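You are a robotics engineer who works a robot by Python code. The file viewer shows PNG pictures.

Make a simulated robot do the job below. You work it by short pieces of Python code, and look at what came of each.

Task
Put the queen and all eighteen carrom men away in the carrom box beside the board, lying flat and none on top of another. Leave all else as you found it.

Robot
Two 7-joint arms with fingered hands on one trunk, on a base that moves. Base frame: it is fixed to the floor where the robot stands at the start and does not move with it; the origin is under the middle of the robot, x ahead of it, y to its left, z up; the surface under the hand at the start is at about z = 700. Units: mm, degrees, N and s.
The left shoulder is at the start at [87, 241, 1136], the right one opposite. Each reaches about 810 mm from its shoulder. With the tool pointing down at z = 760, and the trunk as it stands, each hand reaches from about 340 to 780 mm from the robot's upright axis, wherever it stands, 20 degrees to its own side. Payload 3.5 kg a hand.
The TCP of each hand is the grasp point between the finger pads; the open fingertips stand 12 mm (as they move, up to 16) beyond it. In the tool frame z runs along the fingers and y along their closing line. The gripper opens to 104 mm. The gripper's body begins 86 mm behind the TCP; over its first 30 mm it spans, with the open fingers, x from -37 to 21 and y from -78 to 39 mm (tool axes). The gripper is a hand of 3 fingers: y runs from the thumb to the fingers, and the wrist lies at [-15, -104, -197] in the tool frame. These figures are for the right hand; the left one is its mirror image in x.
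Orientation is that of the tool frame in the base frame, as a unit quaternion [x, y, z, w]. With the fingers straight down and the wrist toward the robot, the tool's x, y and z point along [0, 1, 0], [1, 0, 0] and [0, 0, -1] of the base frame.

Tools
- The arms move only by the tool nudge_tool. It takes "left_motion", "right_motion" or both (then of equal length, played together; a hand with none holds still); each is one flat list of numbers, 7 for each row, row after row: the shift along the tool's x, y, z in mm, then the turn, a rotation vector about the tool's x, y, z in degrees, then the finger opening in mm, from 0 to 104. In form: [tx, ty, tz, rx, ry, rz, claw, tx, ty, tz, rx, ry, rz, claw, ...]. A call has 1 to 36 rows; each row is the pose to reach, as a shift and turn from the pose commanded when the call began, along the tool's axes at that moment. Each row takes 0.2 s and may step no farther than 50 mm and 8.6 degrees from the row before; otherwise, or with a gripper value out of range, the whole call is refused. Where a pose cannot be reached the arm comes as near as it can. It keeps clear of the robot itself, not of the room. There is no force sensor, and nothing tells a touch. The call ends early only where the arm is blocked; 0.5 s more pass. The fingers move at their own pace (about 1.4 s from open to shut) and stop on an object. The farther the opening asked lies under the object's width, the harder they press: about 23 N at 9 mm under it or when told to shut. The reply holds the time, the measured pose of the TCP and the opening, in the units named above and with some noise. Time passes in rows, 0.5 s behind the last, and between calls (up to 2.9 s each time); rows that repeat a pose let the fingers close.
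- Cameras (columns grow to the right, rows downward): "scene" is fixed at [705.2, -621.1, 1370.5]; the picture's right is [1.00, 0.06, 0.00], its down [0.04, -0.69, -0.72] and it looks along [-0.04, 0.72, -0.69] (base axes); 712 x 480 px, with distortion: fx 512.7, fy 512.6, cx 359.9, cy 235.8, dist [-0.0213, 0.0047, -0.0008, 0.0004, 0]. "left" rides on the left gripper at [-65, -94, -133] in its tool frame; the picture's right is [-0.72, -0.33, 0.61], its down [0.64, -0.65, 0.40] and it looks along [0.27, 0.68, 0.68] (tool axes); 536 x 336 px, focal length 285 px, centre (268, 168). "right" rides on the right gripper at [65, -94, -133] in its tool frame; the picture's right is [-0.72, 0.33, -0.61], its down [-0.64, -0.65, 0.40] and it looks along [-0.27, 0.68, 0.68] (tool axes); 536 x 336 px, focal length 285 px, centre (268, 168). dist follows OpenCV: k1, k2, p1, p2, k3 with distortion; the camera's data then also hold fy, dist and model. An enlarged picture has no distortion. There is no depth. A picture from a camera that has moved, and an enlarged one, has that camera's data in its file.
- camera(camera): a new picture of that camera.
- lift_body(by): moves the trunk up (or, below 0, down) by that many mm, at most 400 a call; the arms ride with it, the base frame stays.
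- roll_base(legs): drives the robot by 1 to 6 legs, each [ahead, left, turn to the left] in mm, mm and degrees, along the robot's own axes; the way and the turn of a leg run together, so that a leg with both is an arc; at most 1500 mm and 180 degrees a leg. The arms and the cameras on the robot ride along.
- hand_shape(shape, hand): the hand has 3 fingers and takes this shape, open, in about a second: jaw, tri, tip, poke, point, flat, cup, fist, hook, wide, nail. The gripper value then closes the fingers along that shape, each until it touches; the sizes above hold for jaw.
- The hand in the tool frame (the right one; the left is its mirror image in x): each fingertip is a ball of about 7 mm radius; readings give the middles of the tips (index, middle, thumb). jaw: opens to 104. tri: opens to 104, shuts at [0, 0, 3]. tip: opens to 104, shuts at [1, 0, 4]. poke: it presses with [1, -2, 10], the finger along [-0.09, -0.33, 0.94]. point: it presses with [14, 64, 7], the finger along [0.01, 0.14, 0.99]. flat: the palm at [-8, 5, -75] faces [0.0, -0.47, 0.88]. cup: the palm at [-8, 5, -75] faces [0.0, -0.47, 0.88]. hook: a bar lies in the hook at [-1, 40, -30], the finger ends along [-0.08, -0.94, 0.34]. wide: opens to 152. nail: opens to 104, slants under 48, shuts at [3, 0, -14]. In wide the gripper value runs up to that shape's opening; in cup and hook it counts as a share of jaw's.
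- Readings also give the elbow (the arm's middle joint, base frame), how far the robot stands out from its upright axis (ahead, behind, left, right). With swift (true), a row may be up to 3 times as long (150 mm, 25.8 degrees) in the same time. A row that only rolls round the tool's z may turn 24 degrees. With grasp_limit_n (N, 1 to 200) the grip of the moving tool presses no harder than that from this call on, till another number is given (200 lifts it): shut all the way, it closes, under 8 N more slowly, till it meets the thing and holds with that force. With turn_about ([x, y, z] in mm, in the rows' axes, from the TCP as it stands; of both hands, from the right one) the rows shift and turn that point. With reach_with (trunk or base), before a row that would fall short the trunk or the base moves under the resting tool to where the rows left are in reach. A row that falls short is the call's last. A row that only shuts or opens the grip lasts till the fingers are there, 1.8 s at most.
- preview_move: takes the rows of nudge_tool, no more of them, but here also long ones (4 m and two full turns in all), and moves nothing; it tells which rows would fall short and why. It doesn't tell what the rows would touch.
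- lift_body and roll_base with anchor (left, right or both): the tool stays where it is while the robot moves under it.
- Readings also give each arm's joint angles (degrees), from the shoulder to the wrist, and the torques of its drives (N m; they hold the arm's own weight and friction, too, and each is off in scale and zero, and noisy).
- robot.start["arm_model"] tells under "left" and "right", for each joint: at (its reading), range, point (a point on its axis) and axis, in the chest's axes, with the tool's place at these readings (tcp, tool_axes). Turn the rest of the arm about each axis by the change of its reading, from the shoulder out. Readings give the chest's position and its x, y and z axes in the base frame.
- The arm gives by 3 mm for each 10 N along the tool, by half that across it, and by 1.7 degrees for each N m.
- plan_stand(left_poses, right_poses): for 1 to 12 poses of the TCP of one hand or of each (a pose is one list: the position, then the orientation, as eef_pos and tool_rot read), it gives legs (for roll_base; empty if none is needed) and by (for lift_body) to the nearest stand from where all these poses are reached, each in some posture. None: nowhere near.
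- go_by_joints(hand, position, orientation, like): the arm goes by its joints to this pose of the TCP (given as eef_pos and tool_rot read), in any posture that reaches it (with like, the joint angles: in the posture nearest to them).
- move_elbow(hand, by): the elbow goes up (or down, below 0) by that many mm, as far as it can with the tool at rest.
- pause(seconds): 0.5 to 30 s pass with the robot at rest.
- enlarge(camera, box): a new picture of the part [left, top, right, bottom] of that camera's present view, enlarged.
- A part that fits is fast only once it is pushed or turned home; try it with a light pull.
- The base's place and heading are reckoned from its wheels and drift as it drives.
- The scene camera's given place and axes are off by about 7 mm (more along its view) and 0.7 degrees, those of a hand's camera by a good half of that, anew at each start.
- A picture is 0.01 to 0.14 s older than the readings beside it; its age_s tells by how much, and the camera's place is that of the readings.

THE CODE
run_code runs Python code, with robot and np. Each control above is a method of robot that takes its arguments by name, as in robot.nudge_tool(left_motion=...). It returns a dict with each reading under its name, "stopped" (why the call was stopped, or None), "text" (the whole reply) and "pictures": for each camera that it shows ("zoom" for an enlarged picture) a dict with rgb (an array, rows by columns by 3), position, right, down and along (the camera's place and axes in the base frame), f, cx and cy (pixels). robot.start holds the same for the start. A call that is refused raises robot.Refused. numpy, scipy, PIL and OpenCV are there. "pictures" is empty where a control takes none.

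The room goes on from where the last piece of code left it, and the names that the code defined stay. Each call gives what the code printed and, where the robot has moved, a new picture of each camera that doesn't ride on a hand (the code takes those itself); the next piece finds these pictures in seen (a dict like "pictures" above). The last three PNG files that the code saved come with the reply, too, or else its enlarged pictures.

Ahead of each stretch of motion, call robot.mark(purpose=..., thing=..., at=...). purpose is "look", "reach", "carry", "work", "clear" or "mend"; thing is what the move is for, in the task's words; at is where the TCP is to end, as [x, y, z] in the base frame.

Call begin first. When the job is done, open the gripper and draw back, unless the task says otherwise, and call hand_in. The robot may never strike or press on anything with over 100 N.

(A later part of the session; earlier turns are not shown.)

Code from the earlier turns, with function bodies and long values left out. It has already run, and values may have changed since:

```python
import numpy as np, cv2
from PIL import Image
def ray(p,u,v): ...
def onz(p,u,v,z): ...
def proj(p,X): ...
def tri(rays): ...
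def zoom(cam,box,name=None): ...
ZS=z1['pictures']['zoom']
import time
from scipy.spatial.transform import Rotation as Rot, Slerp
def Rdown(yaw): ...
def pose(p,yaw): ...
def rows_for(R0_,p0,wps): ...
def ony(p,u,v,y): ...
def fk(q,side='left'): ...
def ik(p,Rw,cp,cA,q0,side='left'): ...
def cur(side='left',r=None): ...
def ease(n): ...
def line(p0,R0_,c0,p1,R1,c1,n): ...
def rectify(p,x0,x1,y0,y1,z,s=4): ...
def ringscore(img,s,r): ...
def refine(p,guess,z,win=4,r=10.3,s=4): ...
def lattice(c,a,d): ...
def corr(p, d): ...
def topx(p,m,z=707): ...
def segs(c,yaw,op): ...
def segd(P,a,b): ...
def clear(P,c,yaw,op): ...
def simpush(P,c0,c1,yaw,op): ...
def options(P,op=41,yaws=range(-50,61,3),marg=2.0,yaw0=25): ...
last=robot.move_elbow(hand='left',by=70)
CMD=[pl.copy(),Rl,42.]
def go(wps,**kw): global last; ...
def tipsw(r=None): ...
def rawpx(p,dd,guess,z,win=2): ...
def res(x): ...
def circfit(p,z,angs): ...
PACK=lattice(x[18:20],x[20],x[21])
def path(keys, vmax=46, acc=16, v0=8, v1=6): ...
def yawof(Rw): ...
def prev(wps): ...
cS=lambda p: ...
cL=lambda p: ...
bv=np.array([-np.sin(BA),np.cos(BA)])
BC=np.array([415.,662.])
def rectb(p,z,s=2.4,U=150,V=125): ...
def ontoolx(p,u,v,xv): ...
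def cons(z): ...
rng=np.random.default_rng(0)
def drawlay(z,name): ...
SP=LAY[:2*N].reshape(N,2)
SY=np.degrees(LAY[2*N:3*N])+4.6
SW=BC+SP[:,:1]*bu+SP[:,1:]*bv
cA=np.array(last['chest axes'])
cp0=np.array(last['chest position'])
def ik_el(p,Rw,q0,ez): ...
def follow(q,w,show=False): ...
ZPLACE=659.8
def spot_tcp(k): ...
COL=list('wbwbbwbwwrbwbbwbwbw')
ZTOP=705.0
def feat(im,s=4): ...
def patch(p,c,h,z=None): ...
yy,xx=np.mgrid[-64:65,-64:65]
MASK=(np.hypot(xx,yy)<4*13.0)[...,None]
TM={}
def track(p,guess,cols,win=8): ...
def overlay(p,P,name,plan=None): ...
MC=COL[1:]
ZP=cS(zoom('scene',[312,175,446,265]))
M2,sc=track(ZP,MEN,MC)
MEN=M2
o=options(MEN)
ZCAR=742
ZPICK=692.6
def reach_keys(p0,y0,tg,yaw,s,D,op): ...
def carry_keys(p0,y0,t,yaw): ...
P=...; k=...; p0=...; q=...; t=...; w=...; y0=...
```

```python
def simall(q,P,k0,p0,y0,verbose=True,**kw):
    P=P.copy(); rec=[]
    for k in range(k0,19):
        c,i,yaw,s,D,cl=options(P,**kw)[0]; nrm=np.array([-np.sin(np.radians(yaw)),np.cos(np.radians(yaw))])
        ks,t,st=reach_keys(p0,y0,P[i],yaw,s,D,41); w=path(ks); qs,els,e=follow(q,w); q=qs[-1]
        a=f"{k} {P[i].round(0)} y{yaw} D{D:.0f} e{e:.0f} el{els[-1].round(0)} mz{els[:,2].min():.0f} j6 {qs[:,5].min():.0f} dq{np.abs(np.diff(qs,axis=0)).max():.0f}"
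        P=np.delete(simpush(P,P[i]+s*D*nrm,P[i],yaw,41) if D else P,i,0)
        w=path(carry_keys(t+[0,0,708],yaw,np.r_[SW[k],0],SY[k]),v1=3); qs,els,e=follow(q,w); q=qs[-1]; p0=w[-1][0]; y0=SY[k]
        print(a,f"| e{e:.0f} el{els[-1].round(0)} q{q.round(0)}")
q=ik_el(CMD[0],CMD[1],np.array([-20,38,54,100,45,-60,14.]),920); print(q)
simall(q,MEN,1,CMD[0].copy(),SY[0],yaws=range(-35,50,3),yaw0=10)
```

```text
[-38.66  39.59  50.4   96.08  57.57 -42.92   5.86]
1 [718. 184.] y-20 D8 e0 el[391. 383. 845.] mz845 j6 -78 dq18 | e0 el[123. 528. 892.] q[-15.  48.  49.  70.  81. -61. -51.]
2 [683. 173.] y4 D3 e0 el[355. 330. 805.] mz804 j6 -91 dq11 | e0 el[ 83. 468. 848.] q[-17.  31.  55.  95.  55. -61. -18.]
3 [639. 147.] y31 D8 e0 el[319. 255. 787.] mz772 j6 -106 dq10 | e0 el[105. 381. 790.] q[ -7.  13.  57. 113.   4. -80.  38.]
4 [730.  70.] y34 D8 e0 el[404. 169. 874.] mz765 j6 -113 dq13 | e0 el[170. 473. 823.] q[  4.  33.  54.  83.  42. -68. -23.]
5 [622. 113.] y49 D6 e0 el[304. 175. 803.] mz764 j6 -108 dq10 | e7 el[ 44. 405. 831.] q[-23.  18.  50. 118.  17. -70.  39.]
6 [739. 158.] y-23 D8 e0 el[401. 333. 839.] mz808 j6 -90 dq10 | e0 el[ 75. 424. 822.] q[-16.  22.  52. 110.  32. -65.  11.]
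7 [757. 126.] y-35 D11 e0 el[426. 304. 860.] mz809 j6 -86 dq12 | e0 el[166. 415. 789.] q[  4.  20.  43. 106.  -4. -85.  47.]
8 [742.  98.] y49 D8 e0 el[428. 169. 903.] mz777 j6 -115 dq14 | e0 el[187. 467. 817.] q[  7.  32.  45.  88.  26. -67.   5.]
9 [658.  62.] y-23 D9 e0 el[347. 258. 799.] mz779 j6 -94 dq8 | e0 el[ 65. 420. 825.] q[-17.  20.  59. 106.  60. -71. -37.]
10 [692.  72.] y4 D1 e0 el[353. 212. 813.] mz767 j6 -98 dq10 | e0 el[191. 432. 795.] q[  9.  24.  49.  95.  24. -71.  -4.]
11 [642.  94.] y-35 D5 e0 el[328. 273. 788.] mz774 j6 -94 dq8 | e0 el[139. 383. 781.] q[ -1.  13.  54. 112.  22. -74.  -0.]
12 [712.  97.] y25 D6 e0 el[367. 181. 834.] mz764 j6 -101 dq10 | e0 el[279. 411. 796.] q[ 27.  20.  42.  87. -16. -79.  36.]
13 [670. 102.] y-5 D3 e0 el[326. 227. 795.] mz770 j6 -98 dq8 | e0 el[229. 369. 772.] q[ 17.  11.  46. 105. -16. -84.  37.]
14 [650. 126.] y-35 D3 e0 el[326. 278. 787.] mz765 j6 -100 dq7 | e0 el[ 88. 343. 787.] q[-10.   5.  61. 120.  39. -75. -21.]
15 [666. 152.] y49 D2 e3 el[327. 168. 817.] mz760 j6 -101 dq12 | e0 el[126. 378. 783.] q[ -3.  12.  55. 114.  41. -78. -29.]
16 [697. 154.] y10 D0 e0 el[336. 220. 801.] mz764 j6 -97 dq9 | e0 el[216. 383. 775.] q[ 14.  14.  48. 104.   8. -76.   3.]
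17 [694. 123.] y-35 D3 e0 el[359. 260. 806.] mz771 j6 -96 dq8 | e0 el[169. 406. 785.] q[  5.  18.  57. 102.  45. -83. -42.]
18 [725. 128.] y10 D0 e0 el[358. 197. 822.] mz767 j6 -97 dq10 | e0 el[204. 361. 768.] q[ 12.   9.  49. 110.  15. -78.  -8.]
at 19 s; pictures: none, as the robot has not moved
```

```python
def chest_at(dz):
    s=0.2615-(0.2615-0.1871)*dz/70; c=np.sqrt(1-s*s)
    return np.array([181.5-27.7*dz/70,50.7,1068.8+dz]),np.array([[c,0,-s],[0,1,0],[s,0,c]])
q=np.array(last['left_joint angles'])
for dz in (10,20,30,40):
    cp0,cA=chest_at(dz); q,e,el=ik(CMD[0]+[0,0,dz],CMD[1],cp0,cA,q)
print(q,el)
simall(q,MEN,1,CMD[0].copy(),SY[0],yaws=range(-41,44,3),yaw0=10)
print()
q=ik_el(CMD[0],CMD[1],np.array([-20,38,54,100,45,-60,14.]),920)
simall(q,MEN,1,CMD[0].copy(),SY[0],yaws=range(-41,44,3),yaw0=10)
```

```text
[  75.23  108.87 -119.79   95.26   -3.84   -9.75  114.44] [ 113.01  584.67 1125.73]
1 [718. 184.] y-20 D8 e0 el[421. 418. 964.] mz964 j6 -53 dq15 | e22 el[ 163.  592. 1078.] q[ 108.   98. -147.   71.  164.  -17.  -78.]
2 [683. 173.] y4 D3 e12 el[444. 407. 999.] mz999 j6 -63 dq39 | e0 el[ 123.  586. 1075.] q[ 107.  105. -146.   87.   21.   -4.   77.]
3 [639. 147.] y31 D8 e0 el[456. 364. 991.] mz991 j6 -89 dq17 | e0 el[ 156.  593. 1103.] q[  73.   99. -122.  106.   21.  -51.  141.]
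4 [730.  70.] y34 D8 e0 el[451. 202. 990.] mz990 j6 -100 dq16 | e0 el[ 203.  593. 1080.] q[ 101.   89. -147.   74.  115.    2.   -1.]
5 [738. 158.] y-23 D9 e0 el[ 475.  365. 1056.] mz1056 j6 -35 dq11 | e0 el[ 114.  585. 1084.] q[ 100.  107. -144.  111.    9.  -48.  125.]
6 [756. 126.] y-41 D8 e0 el[ 470.  334. 1011.] mz1011 j6 -55 dq26 | e0 el[ 144.  591. 1093.] q[  89.  101. -135.  103.    1.  -30.  118.]
7 [662.  65.] y-17 D11 e0 el[465. 340. 999.] mz999 j6 -69 dq10 | e0 el[ 212.  592. 1076.] q[  72.   88. -111.   97.   33.  -56.  131.]
8 [747.  98.] y43 D5 e0 el[441. 173. 993.] mz993 j6 -96 dq19 | e0 el[ 221.  590. 1071.] q[  73.   86. -113.   79.   28.  -20.   98.]
9 [695.  80.] y7 D6 e0 el[463. 309. 986.] mz986 j6 -76 dq9 | e0 el[  92.  579. 1081.] q[ 103.  111. -143.   99.   10.   -1.   70.]
10 [716. 105.] y34 D6 e0 el[463. 264. 987.] mz987 j6 -86 dq14 | e0 el[ 213.  592. 1076.] q[  73.   88. -113.   87.   19.  -23.  103.]
11 [617. 117.] y43 D10 e0 el[452. 326. 965.] mz965 j6 -102 dq10 | e0 el[ 177.  594. 1094.] q[  72.   95. -118.  104.    4.  -34.  121.]
12 [639.  95.] y-41 D2 e0 el[ 448.  402. 1002.] mz1002 j6 -52 dq9 | e0 el[ 267.  576. 1041.] q[ 66.  75. -95.  77.  43. -54. 113.]
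13 [673.  96.] y1 D0 e0 el[453. 352. 977.] mz977 j6 -80 dq9 | e0 el[ 230.  588. 1062.] q[ 62.  84. -97.  96.  35. -61. 129.]
14 [655. 121.] y-41 D0 e0 el[ 442.  415. 1002.] mz1002 j6 -71 dq9 | e0 el[ 130.  589. 1103.] q[  83.  104. -135.  113.  -20.  -30.  123.]
15 [691. 123.] y-14 D4 e0 el[450. 382. 989.] mz989 j6 -63 dq10 | e0 el[ 159.  593. 1089.] q[  91.   98. -135.  106.  -12.  -18.  107.]
16 [727. 137.] y19 D0 e0 el[461. 328. 984.] mz984 j6 -76 dq13 | e0 el[ 221.  590. 1070.] q[  68.   86. -105.   95.   21.  -38.  110.]
17 [673. 151.] y-41 D0 e0 el[ 442.  424. 1013.] mz1013 j6 -48 dq10 | e0 el[ 167.  593. 1079.] q[ 107.   97. -147.   94.   12.   -3.   76.]
18 [703. 158.] y10 D0 e0 el[442. 376. 967.] mz967 j6 -72 dq25 | e0 el[ 212.  591. 1073.] q[ 59.  88. -97. 101.  13. -35. 108.]

1 [718. 184.] y-20 D8 e0 el[369. 347. 870.] mz859 j6 -75 dq9 | e0 el[137. 523. 916.] q[ -8.  46.  43.  60.  79. -58. -57.]
2 [683. 173.] y4 D3 e0 el[326. 295. 836.] mz827 j6 -83 dq12 | e0 el[ 86. 465. 877.] q[-15.  31.  50.  87.  53. -55. -21.]
3 [639. 147.] y31 D8 e0 el[287. 221. 828.] mz804 j6 -94 dq10 | e0 el[104. 374. 825.] q[ -7.  12.  54. 106.  -0. -73.  40.]
4 [730.  70.] y34 D8 e0 el[404. 163. 938.] mz802 j6 -101 dq16 | e0 el[153. 485. 874.] q[ -0.  36.  45.  74.  47. -56. -20.]
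5 [738. 158.] y-23 D9 e0 el[383. 297. 875.] mz840 j6 -78 dq9 | e0 el[ 77. 365. 831.] q[-12.  10.  51. 111.  10. -67.  27.]
6 [756. 126.] y-41 D8 e0 el[422. 277. 915.] mz821 j6 -84 dq14 | e0 el[100. 395. 833.] q[ -8.  16.  52. 103.  26. -63.   1.]
7 [662.  65.] y-17 D11 e0 el[315. 218. 841.] mz803 j6 -88 dq9 | e0 el[196. 373. 813.] q[ 11.  12.  48.  97. -14. -76.  39.]
8 [747.  98.] y43 D5 e0 el[430. 163. 979.] mz806 j6 -97 dq19 | e0 el[172. 479. 867.] q[  4.  35.  36.  79.  27. -56.  10.]
9 [695.  80.] y7 D6 e0 el[353. 223. 862.] mz819 j6 -89 dq9 | e0 el[ 38. 450. 893.] q[-27.  28.  47.  99.  64. -54. -33.]
10 [716. 105.] y34 D6 e0 el[375. 183. 894.] mz807 j6 -92 dq14 | e0 el[170. 445. 844.] q[  5.  27.  41.  87.  25. -61.   2.]
11 [617. 117.] y43 D10 e0 el[274. 181. 837.] mz804 j6 -97 dq9 | e0 el[107. 404. 834.] q[ -8.  18.  45. 104.  22. -63.   9.]
12 [639.  95.] y-41 D2 e0 el[322. 290. 834.] mz816 j6 -84 dq8 | e0 el[261. 422. 842.] q[ 24.  22.  36.  77. -14. -72.  45.]
13 [673.  96.] y1 D0 e0 el[319. 227. 840.] mz811 j6 -91 dq9 | e0 el[205. 380. 815.] q[ 12.  14.  40.  96. -15. -78.  46.]
14 [655. 121.] y-41 D0 e0 el[330. 298. 838.] mz811 j6 -92 dq8 | e0 el[ 48. 369. 846.] q[-19.  11.  50. 113.  38. -61. -13.]
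15 [691. 123.] y-14 D4 e0 el[331. 245. 843.] mz805 j6 -87 dq10 | e0 el[100. 393. 832.] q[ -9.  16.  46. 106.  42. -67. -26.]
16 [727. 137.] y19 D0 e0 el[355. 200. 871.] mz804 j6 -88 dq11 | e0 el[198. 388. 818.] q[ 11.  15.  44.  95.   8. -67.   7.]
17 [673. 151.] y-41 D0 e0 el[336. 289. 842.] mz814 j6 -85 dq7 | e0 el[144. 417. 832.] q[  0.  20.  50.  94.  47. -72. -41.]
18 [703. 158.] y10 D0 e0 el[326. 209. 849.] mz806 j6 -87 dq9 | e0 el[183. 367. 811.] q[  8.  11.  45. 101.  14. -68.  -5.]
at 19 s; pictures: none, as the robot has not moved
```

```python
robot.mark(purpose="clear",thing="carrom man",at=[345,715,700])
last=robot.lift_body(by=40); print(last['text'])
pl,Rl=cur('left'); CMD[:]=[pl.copy(),Rl,39.]
cA=np.array(last['chest axes']); cp0=np.array(last['chest position'])
OPT=dict(yaws=range(-41,44,3),yaw0=10)
c,i,yaw,s,D,cl=options(MEN,**OPT)[0]; print(i,yaw,s,D,cl)
ks,t,st=reach_keys(CMD[0],yawof(Rl),MEN[i],yaw,s,D,42)
w=path([ks[0]]+ks[3:6]+[(st+[0,0,722],yaw,42)]); print(np.array([a[0] for a in w])); prev(w)
Ze=zoom('left',[200,140,380,300],'c.png')
```

```text
time: 19.6
left_eef_pos: [347.1, 715.3, 698.6]
left_tool_rot: [0.454, 0.891, -0.002, -0.001]
left_opening: 38.6
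left_shape: nail
left_fingertips: [[-1.4, 27.3, -13.5], [9.3, -4.1, -47.3], [-1.6, -26.6, -15.2]]
left_joint angles: [81.5, 109.6, -123.3, 94.6, 10.8, -9.5, 97.5]
left_joint torques: [-0.95, 4.35, 3.93, -0.53, -0.03, -0.09, 0.01]
left_elbow: [105.7, 581.8, 1117.2]
right_eef_pos: [540.4, -230.3, 894.6]
right_tool_rot: [0.707, 0.708, 0.0, -0.001]
right_opening: 103.6
right_shape: jaw
right_fingertips: [[6.1, 57.4, 2.6], [-10.7, 58.9, 3.8], [-0.3, -59.6, 1.6]]
right_joint angles: [38.4, 59.4, -19.1, 139.4, 47.5, -94.6, 49.8]
right_joint torques: [7.79, 5.59, 6.1, 0.69, -0.52, 0.34, -0.14]
right_elbow: [278.5, -441.9, 970.3]
trunk travel left (down, up): [-203.0, 551.0]
robot x, y, heading: [89.0, 51.8, 0.1]
stands out: [528.0, 240.0, 711.0, 571.0]
chest position: [165.6, 49.9, 1108.4]
chest axes: [[0.9759, 0.0009, -0.2182], [-0.0009, 1.0, 0.0], [0.2182, 0.0002, 0.9759]]
1 -20 1 8.0 -5.765573492765094
[[353.04 707.01 709.7 ]
 [366.46 688.26 728.47]
 [390.47 654.74 738.09]
 [416.1  618.95 741.81]
 [441.83 583.01 741.96]
 [467.57 547.08 741.75]
 [493.3  511.14 741.39]
 [519.03 475.21 740.87]
 [544.76 439.28 740.19]
 [570.49 403.35 739.35]
 [596.22 367.42 738.35]
 [621.94 331.49 737.19]
 [647.67 295.57 735.86]
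 [673.32 259.75 732.55]
 [697.32 226.24 727.51]
 [713.43 203.74 723.74]
 [721.02 193.14 722.  ]]
every row is in reach
left fingertips at the last pose, as now bent (base frame): [[746.0, 184.0, 737.0], [720.0, 204.0, 770.0], [695.0, 202.0, 738.0]]
at 20 s; pictures: scene, c.png
```

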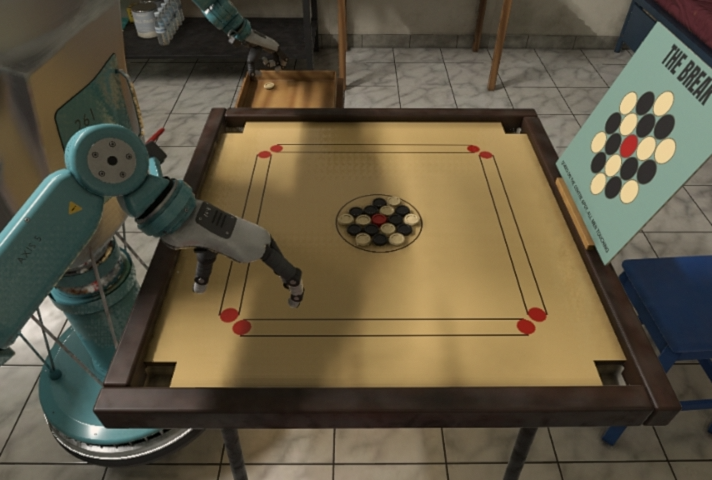

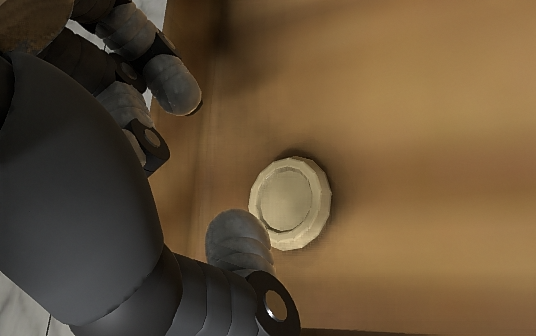

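```python
robot.mark(purpose="reach",thing="carrom man",at=[float(t[0]),float(t[1]),693])
go(w)
ez=last['left_elbow'][2]
qq=np.array(last['left_joint angles'])
for e_ in (920,900,885,870):
    q=ik_el(CMD[0],CMD[1],np.array([50,15,-25,80,35,-65,0.]),e_)
    w2=path(carry_keys(CMD[0],yaw,np.r_[SW[1],0],SY[1])); qs,els,e=follow(q,w2); print(e_,q.round(0),els[-1].round(0),qs[-1].round(0),e)
```

```text
t 23.5 stop None pos [718.7 194.6 722.3] err [-2.32  1.46  0.3 ] roterr [ 0.29 -0.22  0.3 ] open 41.2 
  tips [[-1.3, 28.1, -13.5], [9.3, -4.1, -47.3], [-0.8, -28.6, -14.9]] elbow [431.3, 428.5, 999.6] chest [165.7, 49.8, 1107.1] 
  q [79.6, 32.7, -89.4, 80.5, 46.7, -45.3, 43.5] tq [16.71, 1.28, 5.25, 1.96, -0.32, 0.44, 0.1]
920 [ 58.  26. -53.  80.  36. -59.  22.] [ 193.  591. 1066.] [ -7.  87. -43.  60.  22.  27.  72.] 0.006870232615792071
900 [ 53.  22. -44.  80.  32. -63.  16.] [ 195.  591. 1067.] [ -1.  88. -50.  60.  23.  28.  72.] 0.004015680001603425
885 [ 50.  18. -35.  80.  28. -65.  11.] [130. 533. 931.] [-12.  50.  38.  60.  86. -53. -56.] 0.001602791892424907
870 [ 46.  12. -26.  80.  22. -69.   3.] [143. 518. 908.] [ -5.  45.  45.  60.  75. -61. -58.] 0.0012999721322145762
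at 24 s; pictures: scene
```

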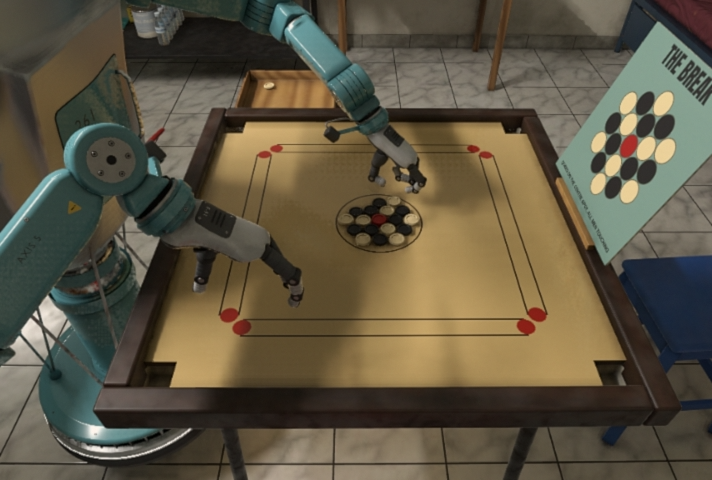

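```python
Rt=Rdown(SY[0]); pt=np.array([345.33,715.73,699.8])
rel=np.array(rows_for(Rl,pl,w[-1:])); pp=pt+Rt.apply(rel[:3]); Rp=Rt*Rot.from_rotvec(rel[3:6],degrees=True)
pm,Rm=cur(); print(pp,pm-pp,(Rm*Rp.inv()).as_rotvec(degrees=True))
last=robot.move_elbow(hand='left',by=-132); print(last['stopped'],last['left_elbow'],last['left_joint angles'],last['left_eef_pos'],last['left_tool_rot'])
pm,Rm=cur(); print(pm-pp,(Rm*Rp.inv()).as_rotvec(degrees=True))
def campose(n=6):
    ps=[robot.camera(camera='left')['pictures']['left'] for _ in range(n)]
    print(np.array([p['position'] for p in ps])); print(np.array([p['along'] for p in ps])*100)
campose(3)
```

```text
[721.07 194.88 723.16] [-2.37 -0.28 -0.86] [ 0.14 -0.01  0.09]
None [366.9, 343.8, 872.8] [46.0, 12.8, -26.7, 80.2, 22.7, -68.4, 4.0] [718.4, 194.8, 722.5] [0.82, 0.573, 0.001, 0.0]
[-2.67 -0.08 -0.66] [-0.09  0.11 -0.32]
[[607.7 166.3 855.5]
 [607.7 166.3 855.5]
 [607.7 166.3 855.5]]
[[ 73.54   1.73 -67.74]
 [ 73.54   1.73 -67.74]
 [ 73.54   1.73 -67.74]]
at 25 s; pictures: scene
```

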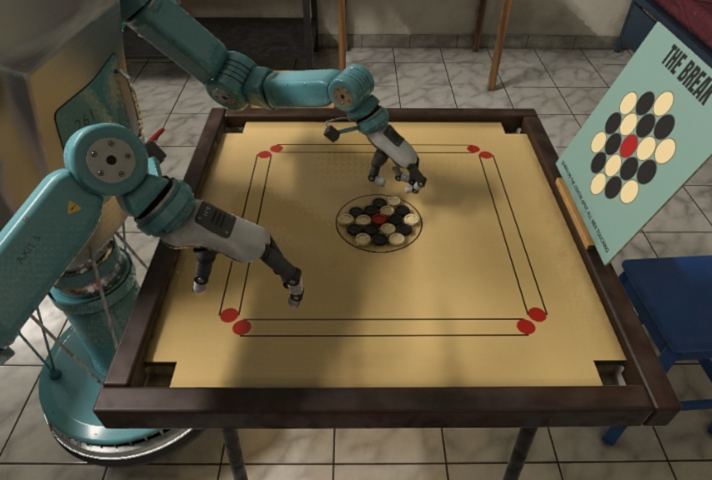

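```python
import re, ast
def sync(n=8):
    f=np.array(last['left_fingertips']); A=[];B=[]
    for k in range(n):
        d=rng.normal(size=3); d*=(900 if k>=2 else 3)/np.linalg.norm(d)
        tx=robot.preview_move(left_motion=[*map(float,d),0,0,0,float(CMD[2])])['text']
        m=re.search(r'left fingertips at the last pose.*?: (\[\[.*?\]\])',tx); B+=ast.literal_eval(m.group(1)); A+=list(f+d)
    A=np.array(A);B=np.array(B); Rr,_=Rot.align_vectors(B-B.mean(0),A-A.mean(0)); p=B.mean(0)-Rr.apply(A.mean(0))
    print('sync',p,'d',p-CMD[0],'drot',(Rr*CMD[1].inv()).as_rotvec(degrees=True),'rms',np.std(Rr.apply(A)+p-B))
    return p,Rr
t0=time.time(); ps,Rs=sync(10); print(time.time()-t0); print(cur()[0]-ps,(cur()[1]*Rs.inv()).as_rotvec(degrees=True))
Zh=cL(zoom('left',[230,60,536,336])); mh,sch=refine(Zh,MEN,ZTOP,win=1.75,r=10.9); print(np.c_[mh-MEN,sch*100])
overlay(Zh,MEN,'a.png'); A1=cS(zoom('scene',[355,155,445,215],'b.png')); print(proj(A1,tipsw()))
```

```text
sync [720.48 193.93 722.75] d [-0.54  0.79  0.75] drot [ 0.07 -0.11  0.06] rms 0.3828583184411204
5.4143877029418945
[-2.08  0.87 -0.25] [-0.01  0.01 -0.17]
[[ 1.75 -0.75 15.65]
 [ 1.75 -1.   13.77]
 [ 1.75 -1.   20.59]
 [ 1.75 -1.25 19.03]
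 [ 1.5  -1.25 17.11]
 [-1.25 -1.5  14.36]
 [ 1.5  -0.75 11.02]
 [ 1.5  -1.   19.  ]
 [ 1.5  -1.   18.8 ]
 [ 1.5  -1.   16.35]
 [ 1.   -1.25 12.7 ]
 [ 1.75 -1.   18.35]
 [ 1.5  -0.75 17.47]
 [ 1.5  -0.75 14.67]
 [-0.5   0.75 14.26]
 [ 1.25 -1.   16.97]
 [ 1.5  -0.75 14.68]
 [ 1.   -0.75 14.61]]
[[420.14 282.21]
 [323.75 117.27]
 [212.51 217.49]]
at 25 s; pictures: scene, a.png, b.png
```

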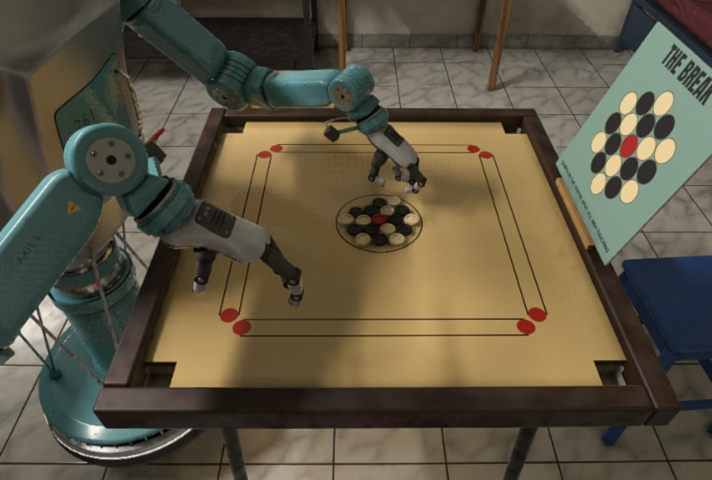

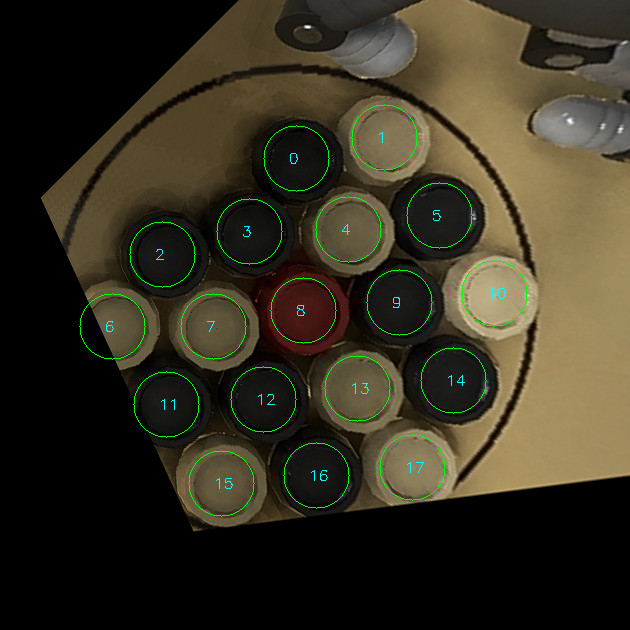

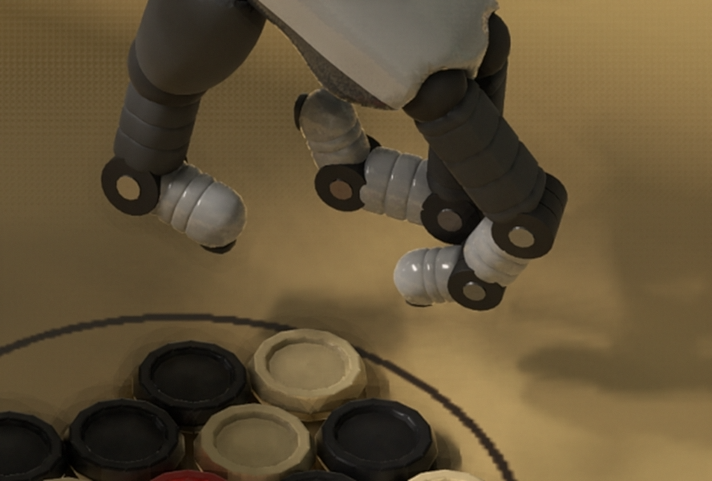

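```python
CMD[0],CMD[1]=ps,Rs
BIAS=np.array([-2.4,1.1,0.])   # measured minus commanded at the pack
def grasp_rows(t,st,yaw,op):
    Rw=Rdown(yaw); D=np.linalg.norm(st-t); z=lambda h:np.array([0,0,h])
    if D>5: w=[(t+(st-t)*.72+z(694.0),Rw,op),(t+(st-t)*.2+z(693.8),Rw,op)]
    elif D>0: w=[(t+(st-t)*.5+z(693.8),Rw,op)]
    else: w=[]
    return w+[(t+z(ZPICK),Rw,op),(t+z(ZPICK),Rw,0)]
tb,stb=t-BIAS,st-BIAS
w=path([(CMD[0],yaw,42),(stb+[0,0,706],yaw,42),(stb+[0,0,696.5],yaw,42)],v1=3)+grasp_rows(tb,stb,yaw,42)
print(np.array([a[0] for a in w]))
go(w,grasp_limit_n=5)
A1=zoom('scene',[355,165,445,225],'a.png'); B1=zoom('left',[200,140,380,300],'b.png')
```

```text
[[722.6  192.57 714.2 ]
 [723.42 192.04 702.07]
 [723.42 192.04 696.5 ]
 [722.65 189.94 694.  ]
 [721.23 186.03 693.8 ]
 [720.68 184.52 692.6 ]
 [720.68 184.52 692.6 ]]
t 27.9 stop None pos [720.9 184.4 693.1] err [ 0.22 -0.12  0.5 ] roterr [ 0.2  -0.28 -0.04] open 26.8 
  tips [[-3.1, 19.2, -14.5], [9.1, -4.3, -48.0], [-2.2, -22.7, -14.8]] elbow [371.9, 342.7, 870.3] chest [165.8, 50.7, 1109.1] 
  q [46.2, 12.7, -30.9, 75.1, 22.6, -62.2, 6.0] tq [13.85, 0.3, 2.27, 5.1, 0.02, 0.33, 0.02]
at 28 s; pictures: scene, a.png, b.png
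```

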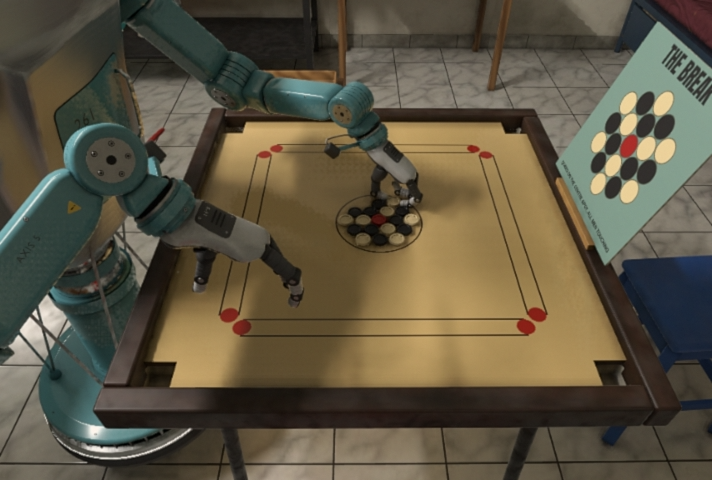

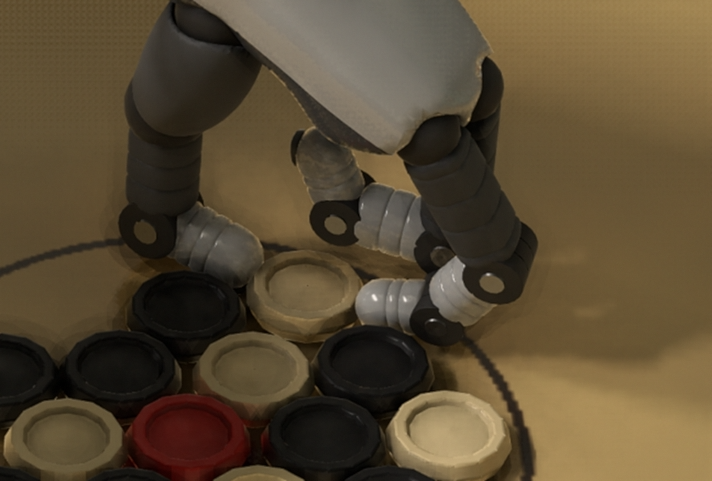

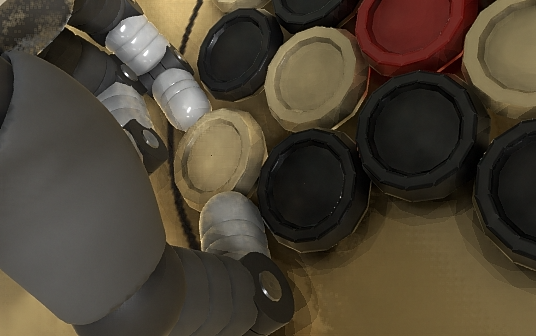

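```python
ZPLACE=660.2; ZCAR=740
def check(w):
    tx=robot.preview_move(left_motion=rows_for(CMD[1],CMD[0],w))['text']
    qs,els,e=follow(np.array(last['left_joint angles']),w)
    ok=tx.startswith('every row') and els[:,2].min()>792
    print('check',len(w),'rows; elbow min',els[:,2].min().round(0),'end',els[-1].round(0),'' if ok else tx)
    return ok
def place(k):
    t=spot_tcp(k); p0=CMD[0].copy(); Rw=CMD[1]; y0=yawof(Rw)
    w=[(p0+[0,0,7],Rw,0)]+path(carry_keys(p0+[0,0,7],y0,t,SY[k]),v1=3,v0=5)
    w+=[(w[-1][0],w[-1][1],39)]
    assert check(w)
    robot.mark(purpose="carry",thing="the queen" if HELD=='r' else "carrom man",at=[float(t[0]),float(t[1]),ZPLACE])
    go(w); return w
HELD=MC[i]
MEN=np.delete(simpush(MEN,st[:2],t[:2],yaw,41),i,0); MC=MC[:i]+MC[i+1:]
w=place(1); print(np.array([a[0] for a in w]))
Zd=zoom('scene',[235,55,345,115],'a.png'); Ze=zoom('left',[200,100,480,330],'b.png')
ZP=cS(zoom('scene',[312,175,446,265])); M2,sc=track(ZP,MEN,MC); print(np.abs(M2-MEN).max(),sc); MEN=M2
o=options(MEN,**OPT); print(o[:2]); _=overlay(ZP,MEN,'c.png',(MEN[o[0][1]],o[0][2],41))
```

```text
check 20 rows; elbow min 864.0 end [139. 525. 918.] 
t 33.3 stop None pos [400.1 741.8 662. ] err [ 0.1 -0.8  1.8] roterr [ 0.25 -0.07 -0.14] open 37.8 
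  tips [[-0.9, 26.2, -14.0], [9.3, -2.6, -42.7], [-0.3, -26.8, -15.1]] elbow [130.1, 534.0, 932.9] chest [165.9, 50.7, 1109.1] 
  q [-11.4, 49.9, 37.9, 59.9, 85.7, -53.7, -56.4] tq [1.11, 9.96, 3.97, 3.38, 0.38, 0.33, 0.03]
[[720.68 184.52 699.6 ]
 [720.04 185.65 712.44]
 [709.07 204.74 727.64]
 [687.75 241.84 733.59]
 [664.99 281.45 737.16]
 [642.18 321.15 739.32]
 [619.35 360.88 740.  ]
 [596.51 400.62 740.  ]
 [573.68 440.35 740.  ]
 [550.84 480.09 740.  ]
 [528.01 519.83 740.  ]
 [505.17 559.57 740.  ]
 [482.34 599.31 740.  ]
 [459.51 639.05 740.  ]
 [436.72 678.71 737.76]
 [414.53 717.32 727.86]
 [401.   740.86 697.8 ]
 [400.   742.6  671.13]
 [400.   742.6  660.2 ]
 [400.   742.6  660.2 ]]
4.0 [0.51 0.43 0.44 0.83 0.75 0.85 0.84 0.65 0.7  0.93 0.48 0.46 0.88 0.83
 0.81 0.49 0.92]
[(np.float64(4.12), 0, 7, 1, np.float64(2.0), np.float64(0.6385986829639503)), (np.float64(6.0), 0, 10, 1, np.float64(4.0), np.float64(-1.8993648435186525))]
at 33 s; pictures: scene, a.png, b.png, c.png
```

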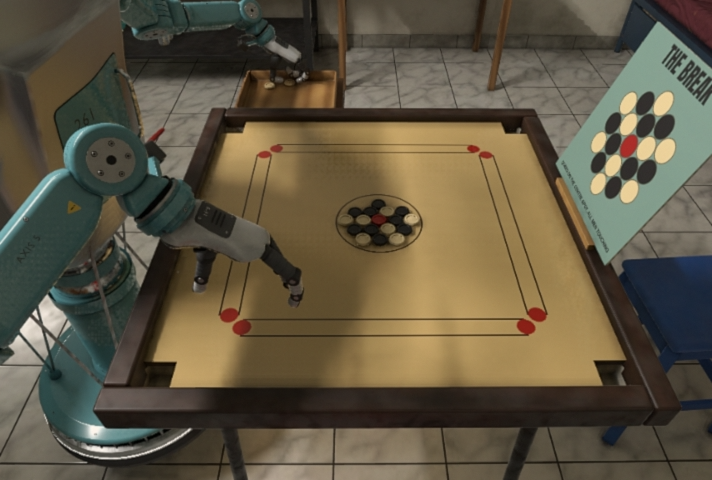

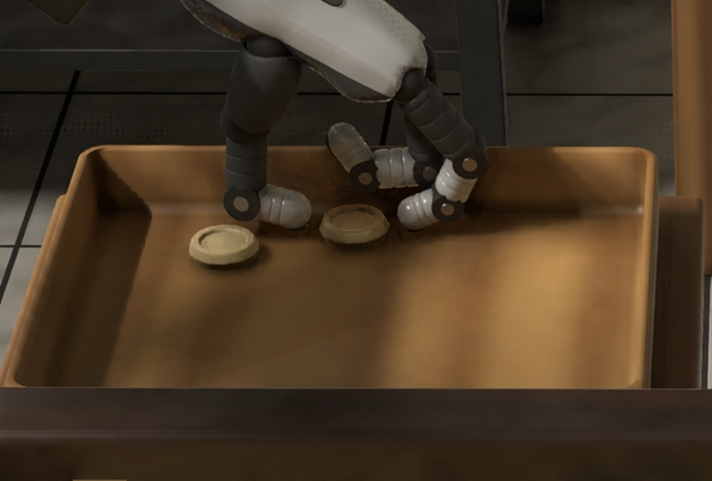

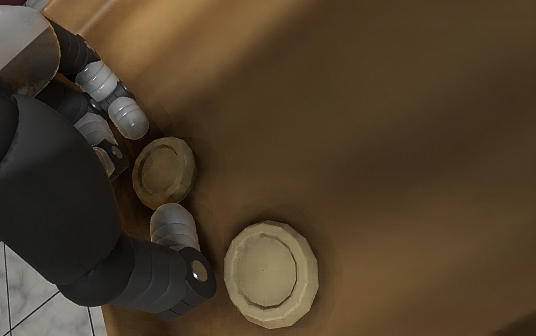

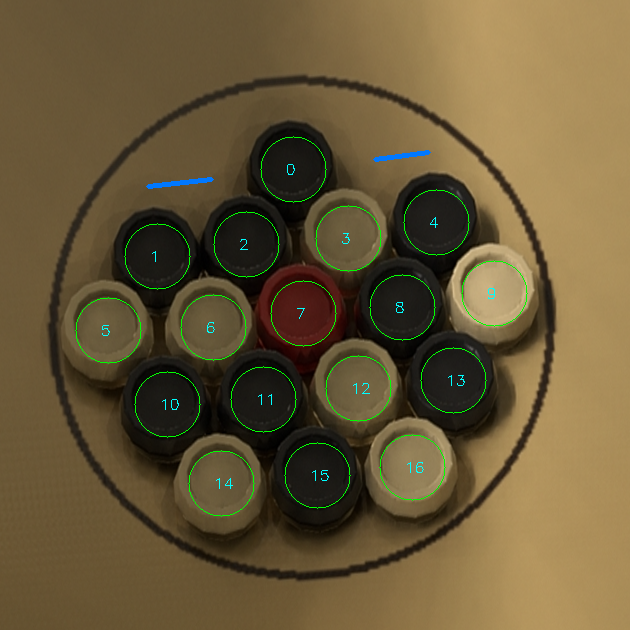

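```python
BIAS=np.array([-0.3,0.,0.]); OP=42; K=2
def reach_keys(p0,y0,tg,yaw,s,D,op):
    Rw=Rdown(yaw); xt=Rw.apply([1,0,0]); t=np.r_[tg,0]+1.4*xt-BIAS; st=t+s*D*xt
    d=st[:2]-p0[:2]; d=np.r_[d/np.linalg.norm(d),0]; pz=np.r_[p0[:2],0]; yi=lambda f:y0+(yaw-y0)*f
    gap=max((np.r_[p0[:2]-BC]@bv+145)/max(-d[:2]@bv,.3),60)   # way to the board's frame
    a=min(45,gap-35)
    return [(p0,y0,op),(pz+[0,0,678],y0,op),(pz+2*d+[0,0,704],y0,op),(pz+a*d+[0,0,732],yi(.05),op),(pz+130*d+[0,0,ZCAR],yi(.25),op),(st-130*d+[0,0,ZCAR-6],yi(.82),op),(st-35*d+[0,0,722],yi(.99),op),(st-1.5*d+[0,0,707],yaw,op),(st+[0,0,696.5],yaw,op)],t,st
def carry_keys(p0,y0,t,yaw):
    d=t[:2]-p0[:2]; d=np.r_[d/np.linalg.norm(d),0]; pz=np.r_[p0[:2],0]; yi=lambda f:y0+(yaw-y0)*f
    gap=max((np.r_[t[:2]-BC]@bv+145)/max(d[:2]@bv,.3),60); a=min(40,gap-35)
    return [(p0,y0,0),(pz+3*d+[0,0,716],y0,0),(pz+50*d+[0,0,731],yi(.05),0),(pz+200*d+[0,0,ZCAR],yi(.42),0),(t-110*d+[0,0,ZCAR],yi(.88),0),(t-a*d+[0,0,732],yi(.99),0),(t-2*d+[0,0,704],yaw,0),(t+[0,0,680],yaw,0),(t+[0,0,ZPLACE],yaw,0)]
def go(wps,**kw):
    global last
    last=robot.nudge_tool(left_motion=rows_for(CMD[1],CMD[0],wps),**kw)
    CMD[:]=[np.array(wps[-1][0],float),wps[-1][1],wps[-1][2]]
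    p,Rm=cur('left'); f=last['left_fingertips']
    print('  t',last['time'],last['stopped'],'err',p-CMD[0],'rot',(Rm*CMD[1].inv()).as_rotvec(degrees=True).round(1),'open',last['left_opening'],f[0],f[2],'elbow',last['left_elbow'])
    assert last['stopped'] is None
    return last
def pick(choice=None):
    global MEN,MC,HELD,GR
    c,i,yaw,s,D,cl=choice or options(MEN,**OPT)[0]
    print(f'pick {i} {MC[i]} at {MEN[i]} yaw {yaw} side {s} D {D} clear {cl:.1f}')
    ks,t,st=reach_keys(CMD[0],yawof(CMD[1]),MEN[i],yaw,s,D,OP)
    w=path(ks,v0=5,v1=3)+grasp_rows(t,st,yaw,OP)
    assert check(w)
    robot.mark(purpose="reach",thing="the queen" if MC[i]=='r' else "carrom man",at=[float(t[0]),float(t[1]),ZPICK])
    go(w,grasp_limit_n=5)
    GR=zoom('left',[200,140,380,300])['rgb']
    assert 22<last['left_opening']<32,'grip'
    HELD=MC[i]; MEN=np.delete(simpush(MEN,st[:2],t[:2],yaw,41) if D else MEN,i,0); MC=MC[:i]+MC[i+1:]
def place(k):
    t=spot_tcp(k); p0=CMD[0].copy(); Rw=CMD[1]; y0=yawof(Rw)
    w=[(p0+[0,0,7],Rw,0)]+path(carry_keys(p0+[0,0,7],y0,t,SY[k]),v1=3,v0=5)
    w+=[(w[-1][0],w[-1][1],OP)]
    assert check(w)
    robot.mark(purpose="carry",thing="the queen" if HELD=='r' else "carrom man",at=[float(t[0]),float(t[1]),ZPLACE])
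    go(w)
def boxview(p,k):
    im=rectb(p,667.5,s=2,U=140,V=120).copy()
    for j in range(k+1): cv2.circle(im,(int((SP[j,0]+140)*2),int((120-SP[j,1])*2)),22,(0,255,0))
    return im
def look(k):
    global MEN,ZP
    Zl=cL(robot.camera(camera='left')['pictures']['left']); Zs=cS(zoom('scene',[230,55,345,115]))
    bx=np.hstack([boxview(Zl,k),boxview(Zs,k)]); ov=np.zeros((480,480,3),np.uint8); sc=np.array([1.])
    if len(MEN):
        ZP=cS(zoom('scene',[312,175,446,265])); M2,sc=track(ZP,MEN,MC); dm=np.linalg.norm(M2-MEN,axis=1).max(); MEN=M2
        dd=np.linalg.norm(MEN[:,None]-MEN[None],axis=2)+np.eye(len(MEN))*99
        o=options(MEN,**OPT); print('  track: max shift',dm.round(1),'min score',sc.min().round(2),'min dist',dd.min().round(1),'next',o[0][1:5] if o else None)
        ov=cv2.resize(overlay(ZP,MEN,None,(MEN[o[0][1]],o[0][2],41) if o else None),(480,480),interpolation=cv2.INTER_AREA)
        good=dm<7 and sc.min()>.3 and dd.min()>29.5
    else: good=True
    g=cv2.resize(GR[:,60:396],(300,300)); g=np.vstack([g,np.zeros((180,300,3),np.uint8)])
    Image.fromarray(np.hstack([g,bx,ov])).save(f'k{k:02d}.png')
    return good
def cycle():
    global K
    pick(); place(K); K+=1
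    return look(K-1)
print(cycle())
```

```text
pick 0 b at [687.56 173.75] yaw 7 side 1 D 2.0 clear 0.6
check 21 rows; elbow min 834.0 end [336. 302. 842.] 
  t 38.7 None err [ 0.11 -0.74  0.5 ] rot [0.  0.  0.1] open 29.2 [-2.4, 16.3, -14.7] [-1.0, -28.6, -15.1] elbow [352.7, 333.5, 856.8]
check 20 rows; elbow min 853.0 end [ 64. 515. 940.] 
  t 44.0 None err [-0.52  0.38 -0.6 ] rot [ 0.   0.  -0.1] open 43.2 [-1.6, 28.1, -13.8] [-1.4, -30.4, -14.4] elbow [62.7, 535.1, 975.6]
  track: max shift 5.1 min score 0.42 min dist 29.0 next (15, 34, -1, np.float64(10.0))
False
at 44 s; pictures: scene, k02.png
```

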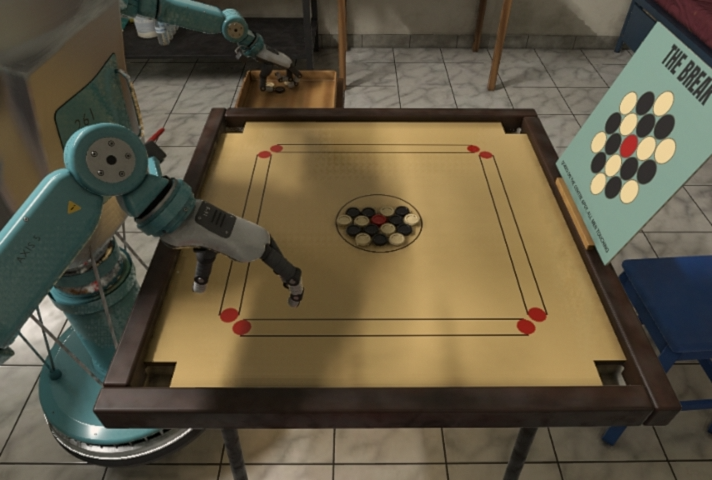

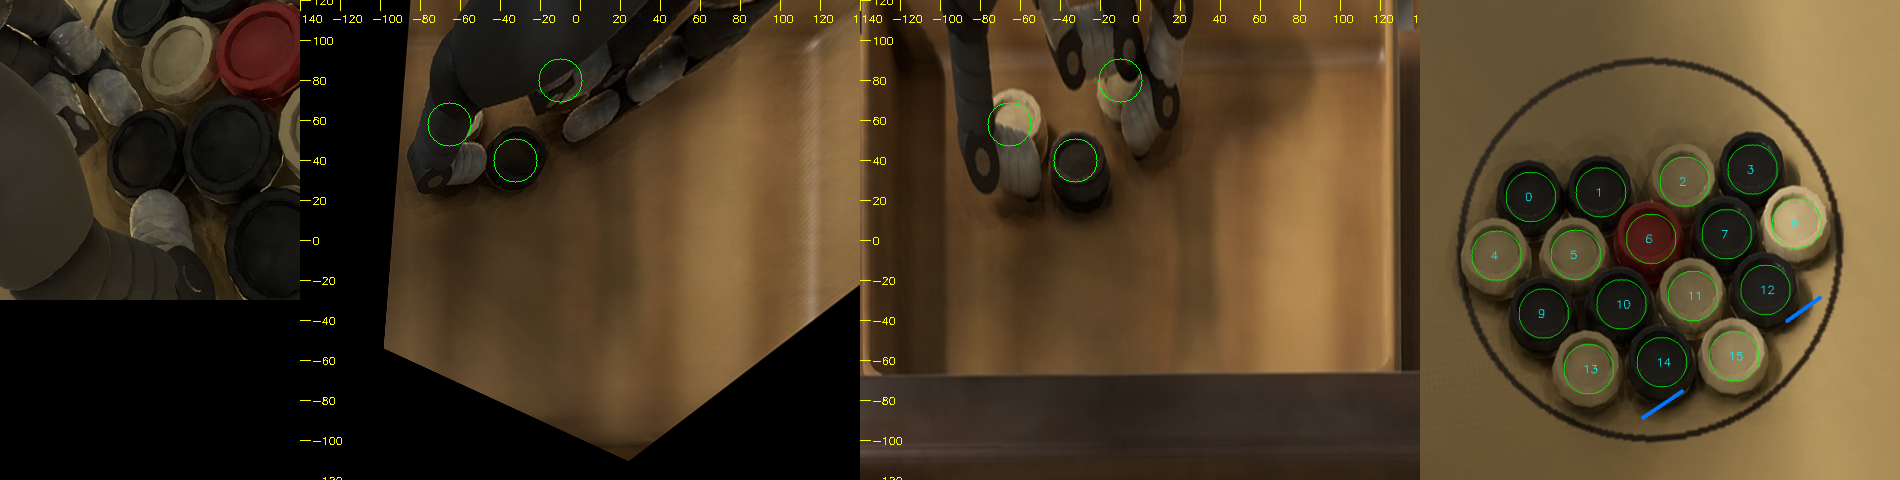

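```python
print(last['left_joint angles'],last['left_joint torques'])
dd=np.linalg.norm(MEN[:,None]-MEN[None],axis=2)+np.eye(len(MEN))*99
print([(a,b,dd[a,b].round(1)) for a in range(len(MEN)) for b in range(a) if dd[a,b]<31.3])
ZPs=[cS(zoom('scene',[320,182,438,260])) for _ in range(3)]
for p_ in ZPs: m,sc=track(p_,MEN,MC); print(np.abs(m-MEN).max(1),sc)
p_=dict(ZPs[0]); p_['rgb']=(255*(np.mean([z['rgb'] for z in ZPs],0)/255)**0.5).astype(np.uint8)
im=rectify(p_,600,780,45,185,ZTOP,7).copy()
for j,q in enumerate(MEN): cv2.circle(im,(int((q[0]-600)*7),int((185-q[1])*7)),75,(0,255,0)); cv2.putText(im,str(j),(int((q[0]-600)*7),int((185-q[1])*7)),0,.6,(0,255,255))
Image.fromarray(im).save('a.png')
```

```text
[-37.5, 51.4, 34.2, 85.8, 67.4, -30.6, -1.9] [-0.96, 6.31, 4.65, 2.43, 0.07, 0.48, 0.04]
[(1, 0, np.float64(30.6)), (3, 2, np.float64(30.2)), (4, 0, np.float64(29.7)), (5, 1, np.float64(29.4)), (6, 1, np.float64(29.8)), (6, 2, np.float64(29.0)), (7, 2, np.float64(29.3)), (7, 3, np.float64(30.6)), (8, 3, np.float64(30.7)), (8, 7, np.float64(31.0)), (9, 5, np.float64(29.3)), (10, 5, np.float64(29.2)), (11, 6, np.float64(31.3)), (11, 7, np.float64(30.9)), (12, 7, np.float64(29.8)), (13, 9, np.float64(31.1)), (14, 10, np.float64(30.9))]
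[0.   0.   0.25 0.   0.   0.   0.   0.25 0.   0.25 0.   0.   0.   0.25
 0.   0.  ] [0.45 0.47 0.86 0.8  0.83 0.84 0.65 0.68 0.95 0.48 0.45 0.88 0.86 0.77
 0.52 0.92]
[0.   0.   0.25 0.   0.   0.   0.   0.25 0.   0.25 0.   0.   0.   0.25
 0.   0.  ] [0.45 0.47 0.86 0.8  0.83 0.84 0.64 0.68 0.95 0.48 0.46 0.88 0.86 0.77
 0.52 0.92]
[0.   0.   0.25 0.   0.   0.   0.   0.25 0.   0.25 0.   0.   0.   0.25
 0.   0.  ] [0.46 0.47 0.86 0.8  0.83 0.84 0.64 0.67 0.95 0.48 0.45 0.88 0.86 0.78
 0.52 0.91]
at 44 s; pictures: a.png
```

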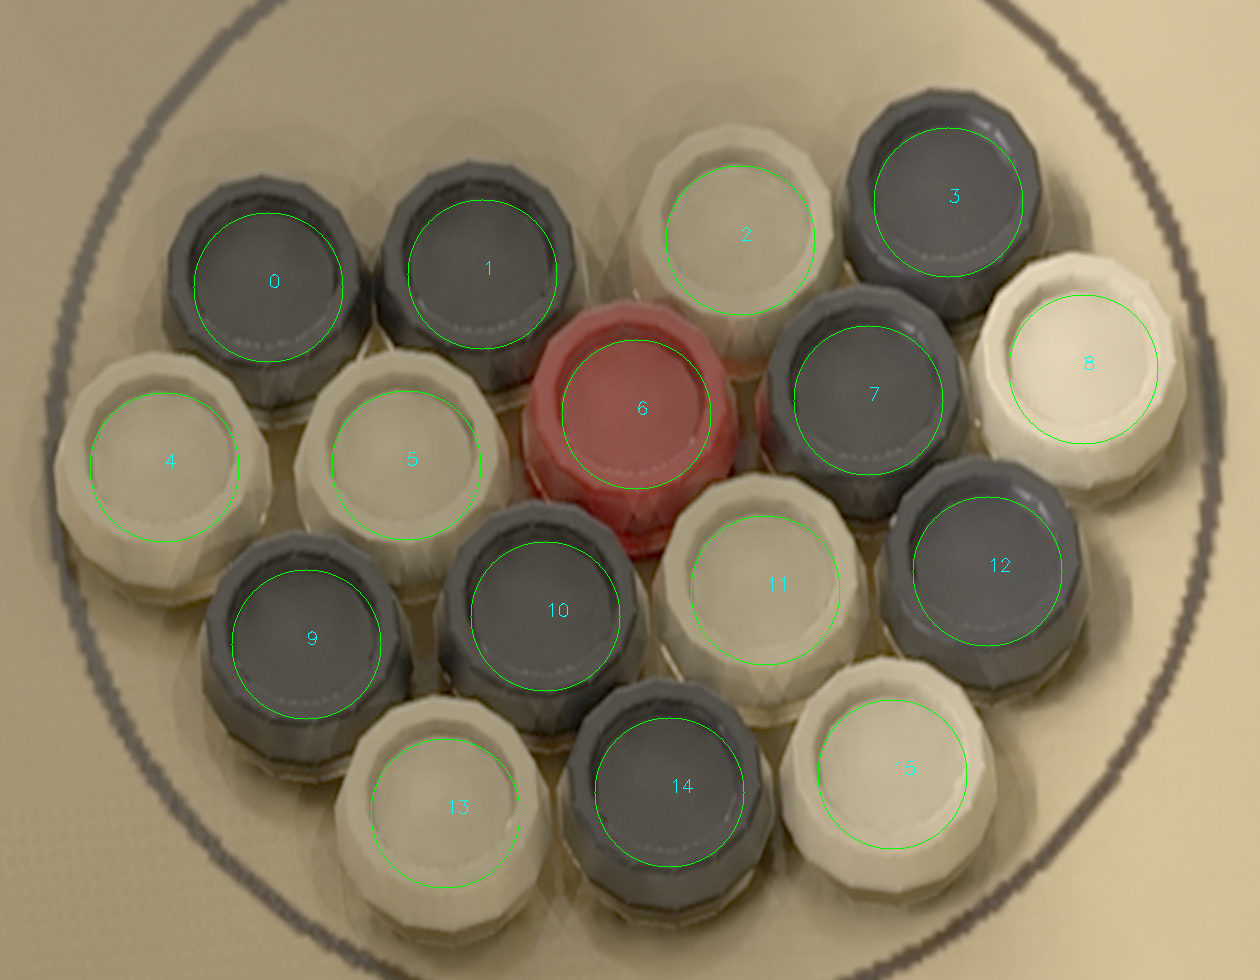

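```python
RM=15.1
def look(k):
    global MEN,ZP
    Zl=cL(robot.camera(camera='left')['pictures']['left']); Zs=cS(zoom('scene',[230,55,345,115]))
    bx=np.hstack([boxview(Zl,k),boxview(Zs,k)]); ov=np.zeros((480,480,3),np.uint8); good=True
    if len(MEN):
        ZP=cS(zoom('scene',[312,175,446,265])); M2,sc=track(ZP,MEN,MC); dm=np.linalg.norm(M2-MEN,axis=1).max(); MEN=M2
        dd=np.linalg.norm(MEN[:,None]-MEN[None],axis=2)+np.eye(len(MEN))*99
        o=options(MEN,**OPT); print('  track: max shift',dm.round(1),'min score',sc.min().round(2),'min dist',dd.min().round(1),'next',o[0][1:5] if o else None,'q',last['left_joint angles'])
        ov=cv2.resize(overlay(ZP,MEN,None,(MEN[o[0][1]],o[0][2],41) if o else None),(480,480),interpolation=cv2.INTER_AREA)
        good=dm<7 and sc.min()>.33 and dd.min()>28.3
    g=cv2.resize(GR[:,60:396],(300,300)); g=np.vstack([g,np.zeros((180,300,3),np.uint8)])
    im=np.hstack([g,bx,ov]); im=(255*(im/255)**0.75).astype(np.uint8)
    Image.fromarray(im).save(f'k{k:02d}.png')
    return good
for _ in range(2):
    if not cycle(): print('look!'); break
```

```text
pick 15 w at [727.44  74.42] yaw 34 side -1 D 9.0 clear -6.6
check 24 rows; elbow min 836.0 end [406. 191. 922.] 
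  t 49.5 None err [ 0.75 -0.18 -1.2 ] rot [ 0.1 -0.1 -0.2] open 31.9 [-2.2, 20.4, -14.4] [-1.7, -24.4, -15.0] elbow [428.0, 214.9, 942.4]
check 22 rows; elbow min 889.0 end [ 186.  593. 1118.] 
  t 54.8 None err [0.48 0.88 0.8 ] rot [ 0.1 -0.  -0.1] open 42.0 [-0.6, 29.0, -13.9] [-1.0, -28.9, -14.9] elbow [189.7, 593.7, 1117.2]
  track: max shift 3.2 min score 0.48 min dist 29.1 next (0, 31, 1, np.float64(6.0)) q [18.8, 98.0, -75.5, 105.6, 19.5, -47.1, 151.2]
pick 0 b at [634.29 148.63] yaw 31 side 1 D 6.0 clear -3.7
check 22 rows; elbow min 901.0 end [401. 353. 901.] 
  t 60.7 None err [0.43 0.47 0.6 ] rot [-0.1 -0.1  0.3] open 24.9 [-3.3, 18.0, -13.8] [-3.6, -22.3, -15.1] elbow [396.3, 351.7, 899.2]
check 20 rows; elbow min 898.0 end [ 201.  592. 1077.] 
  t 66.6 None err [-0.97 -0.65 -1.4 ] rot [-0.1 -0.1 -0.2] open 43.3 [-0.7, 27.8, -13.8] [-0.5, -28.9, -14.8] elbow [125.8, 545.7, 958.5]
  track: max shift 2.1 min score 0.44 min dist 29.1 next (12, -17, -1, np.float64(7.0)) q [-18.7, 55.7, 24.4, 73.3, 65.8, -34.8, -1.9]
at 67 s; pictures: scene, k03.png, k04.png
```

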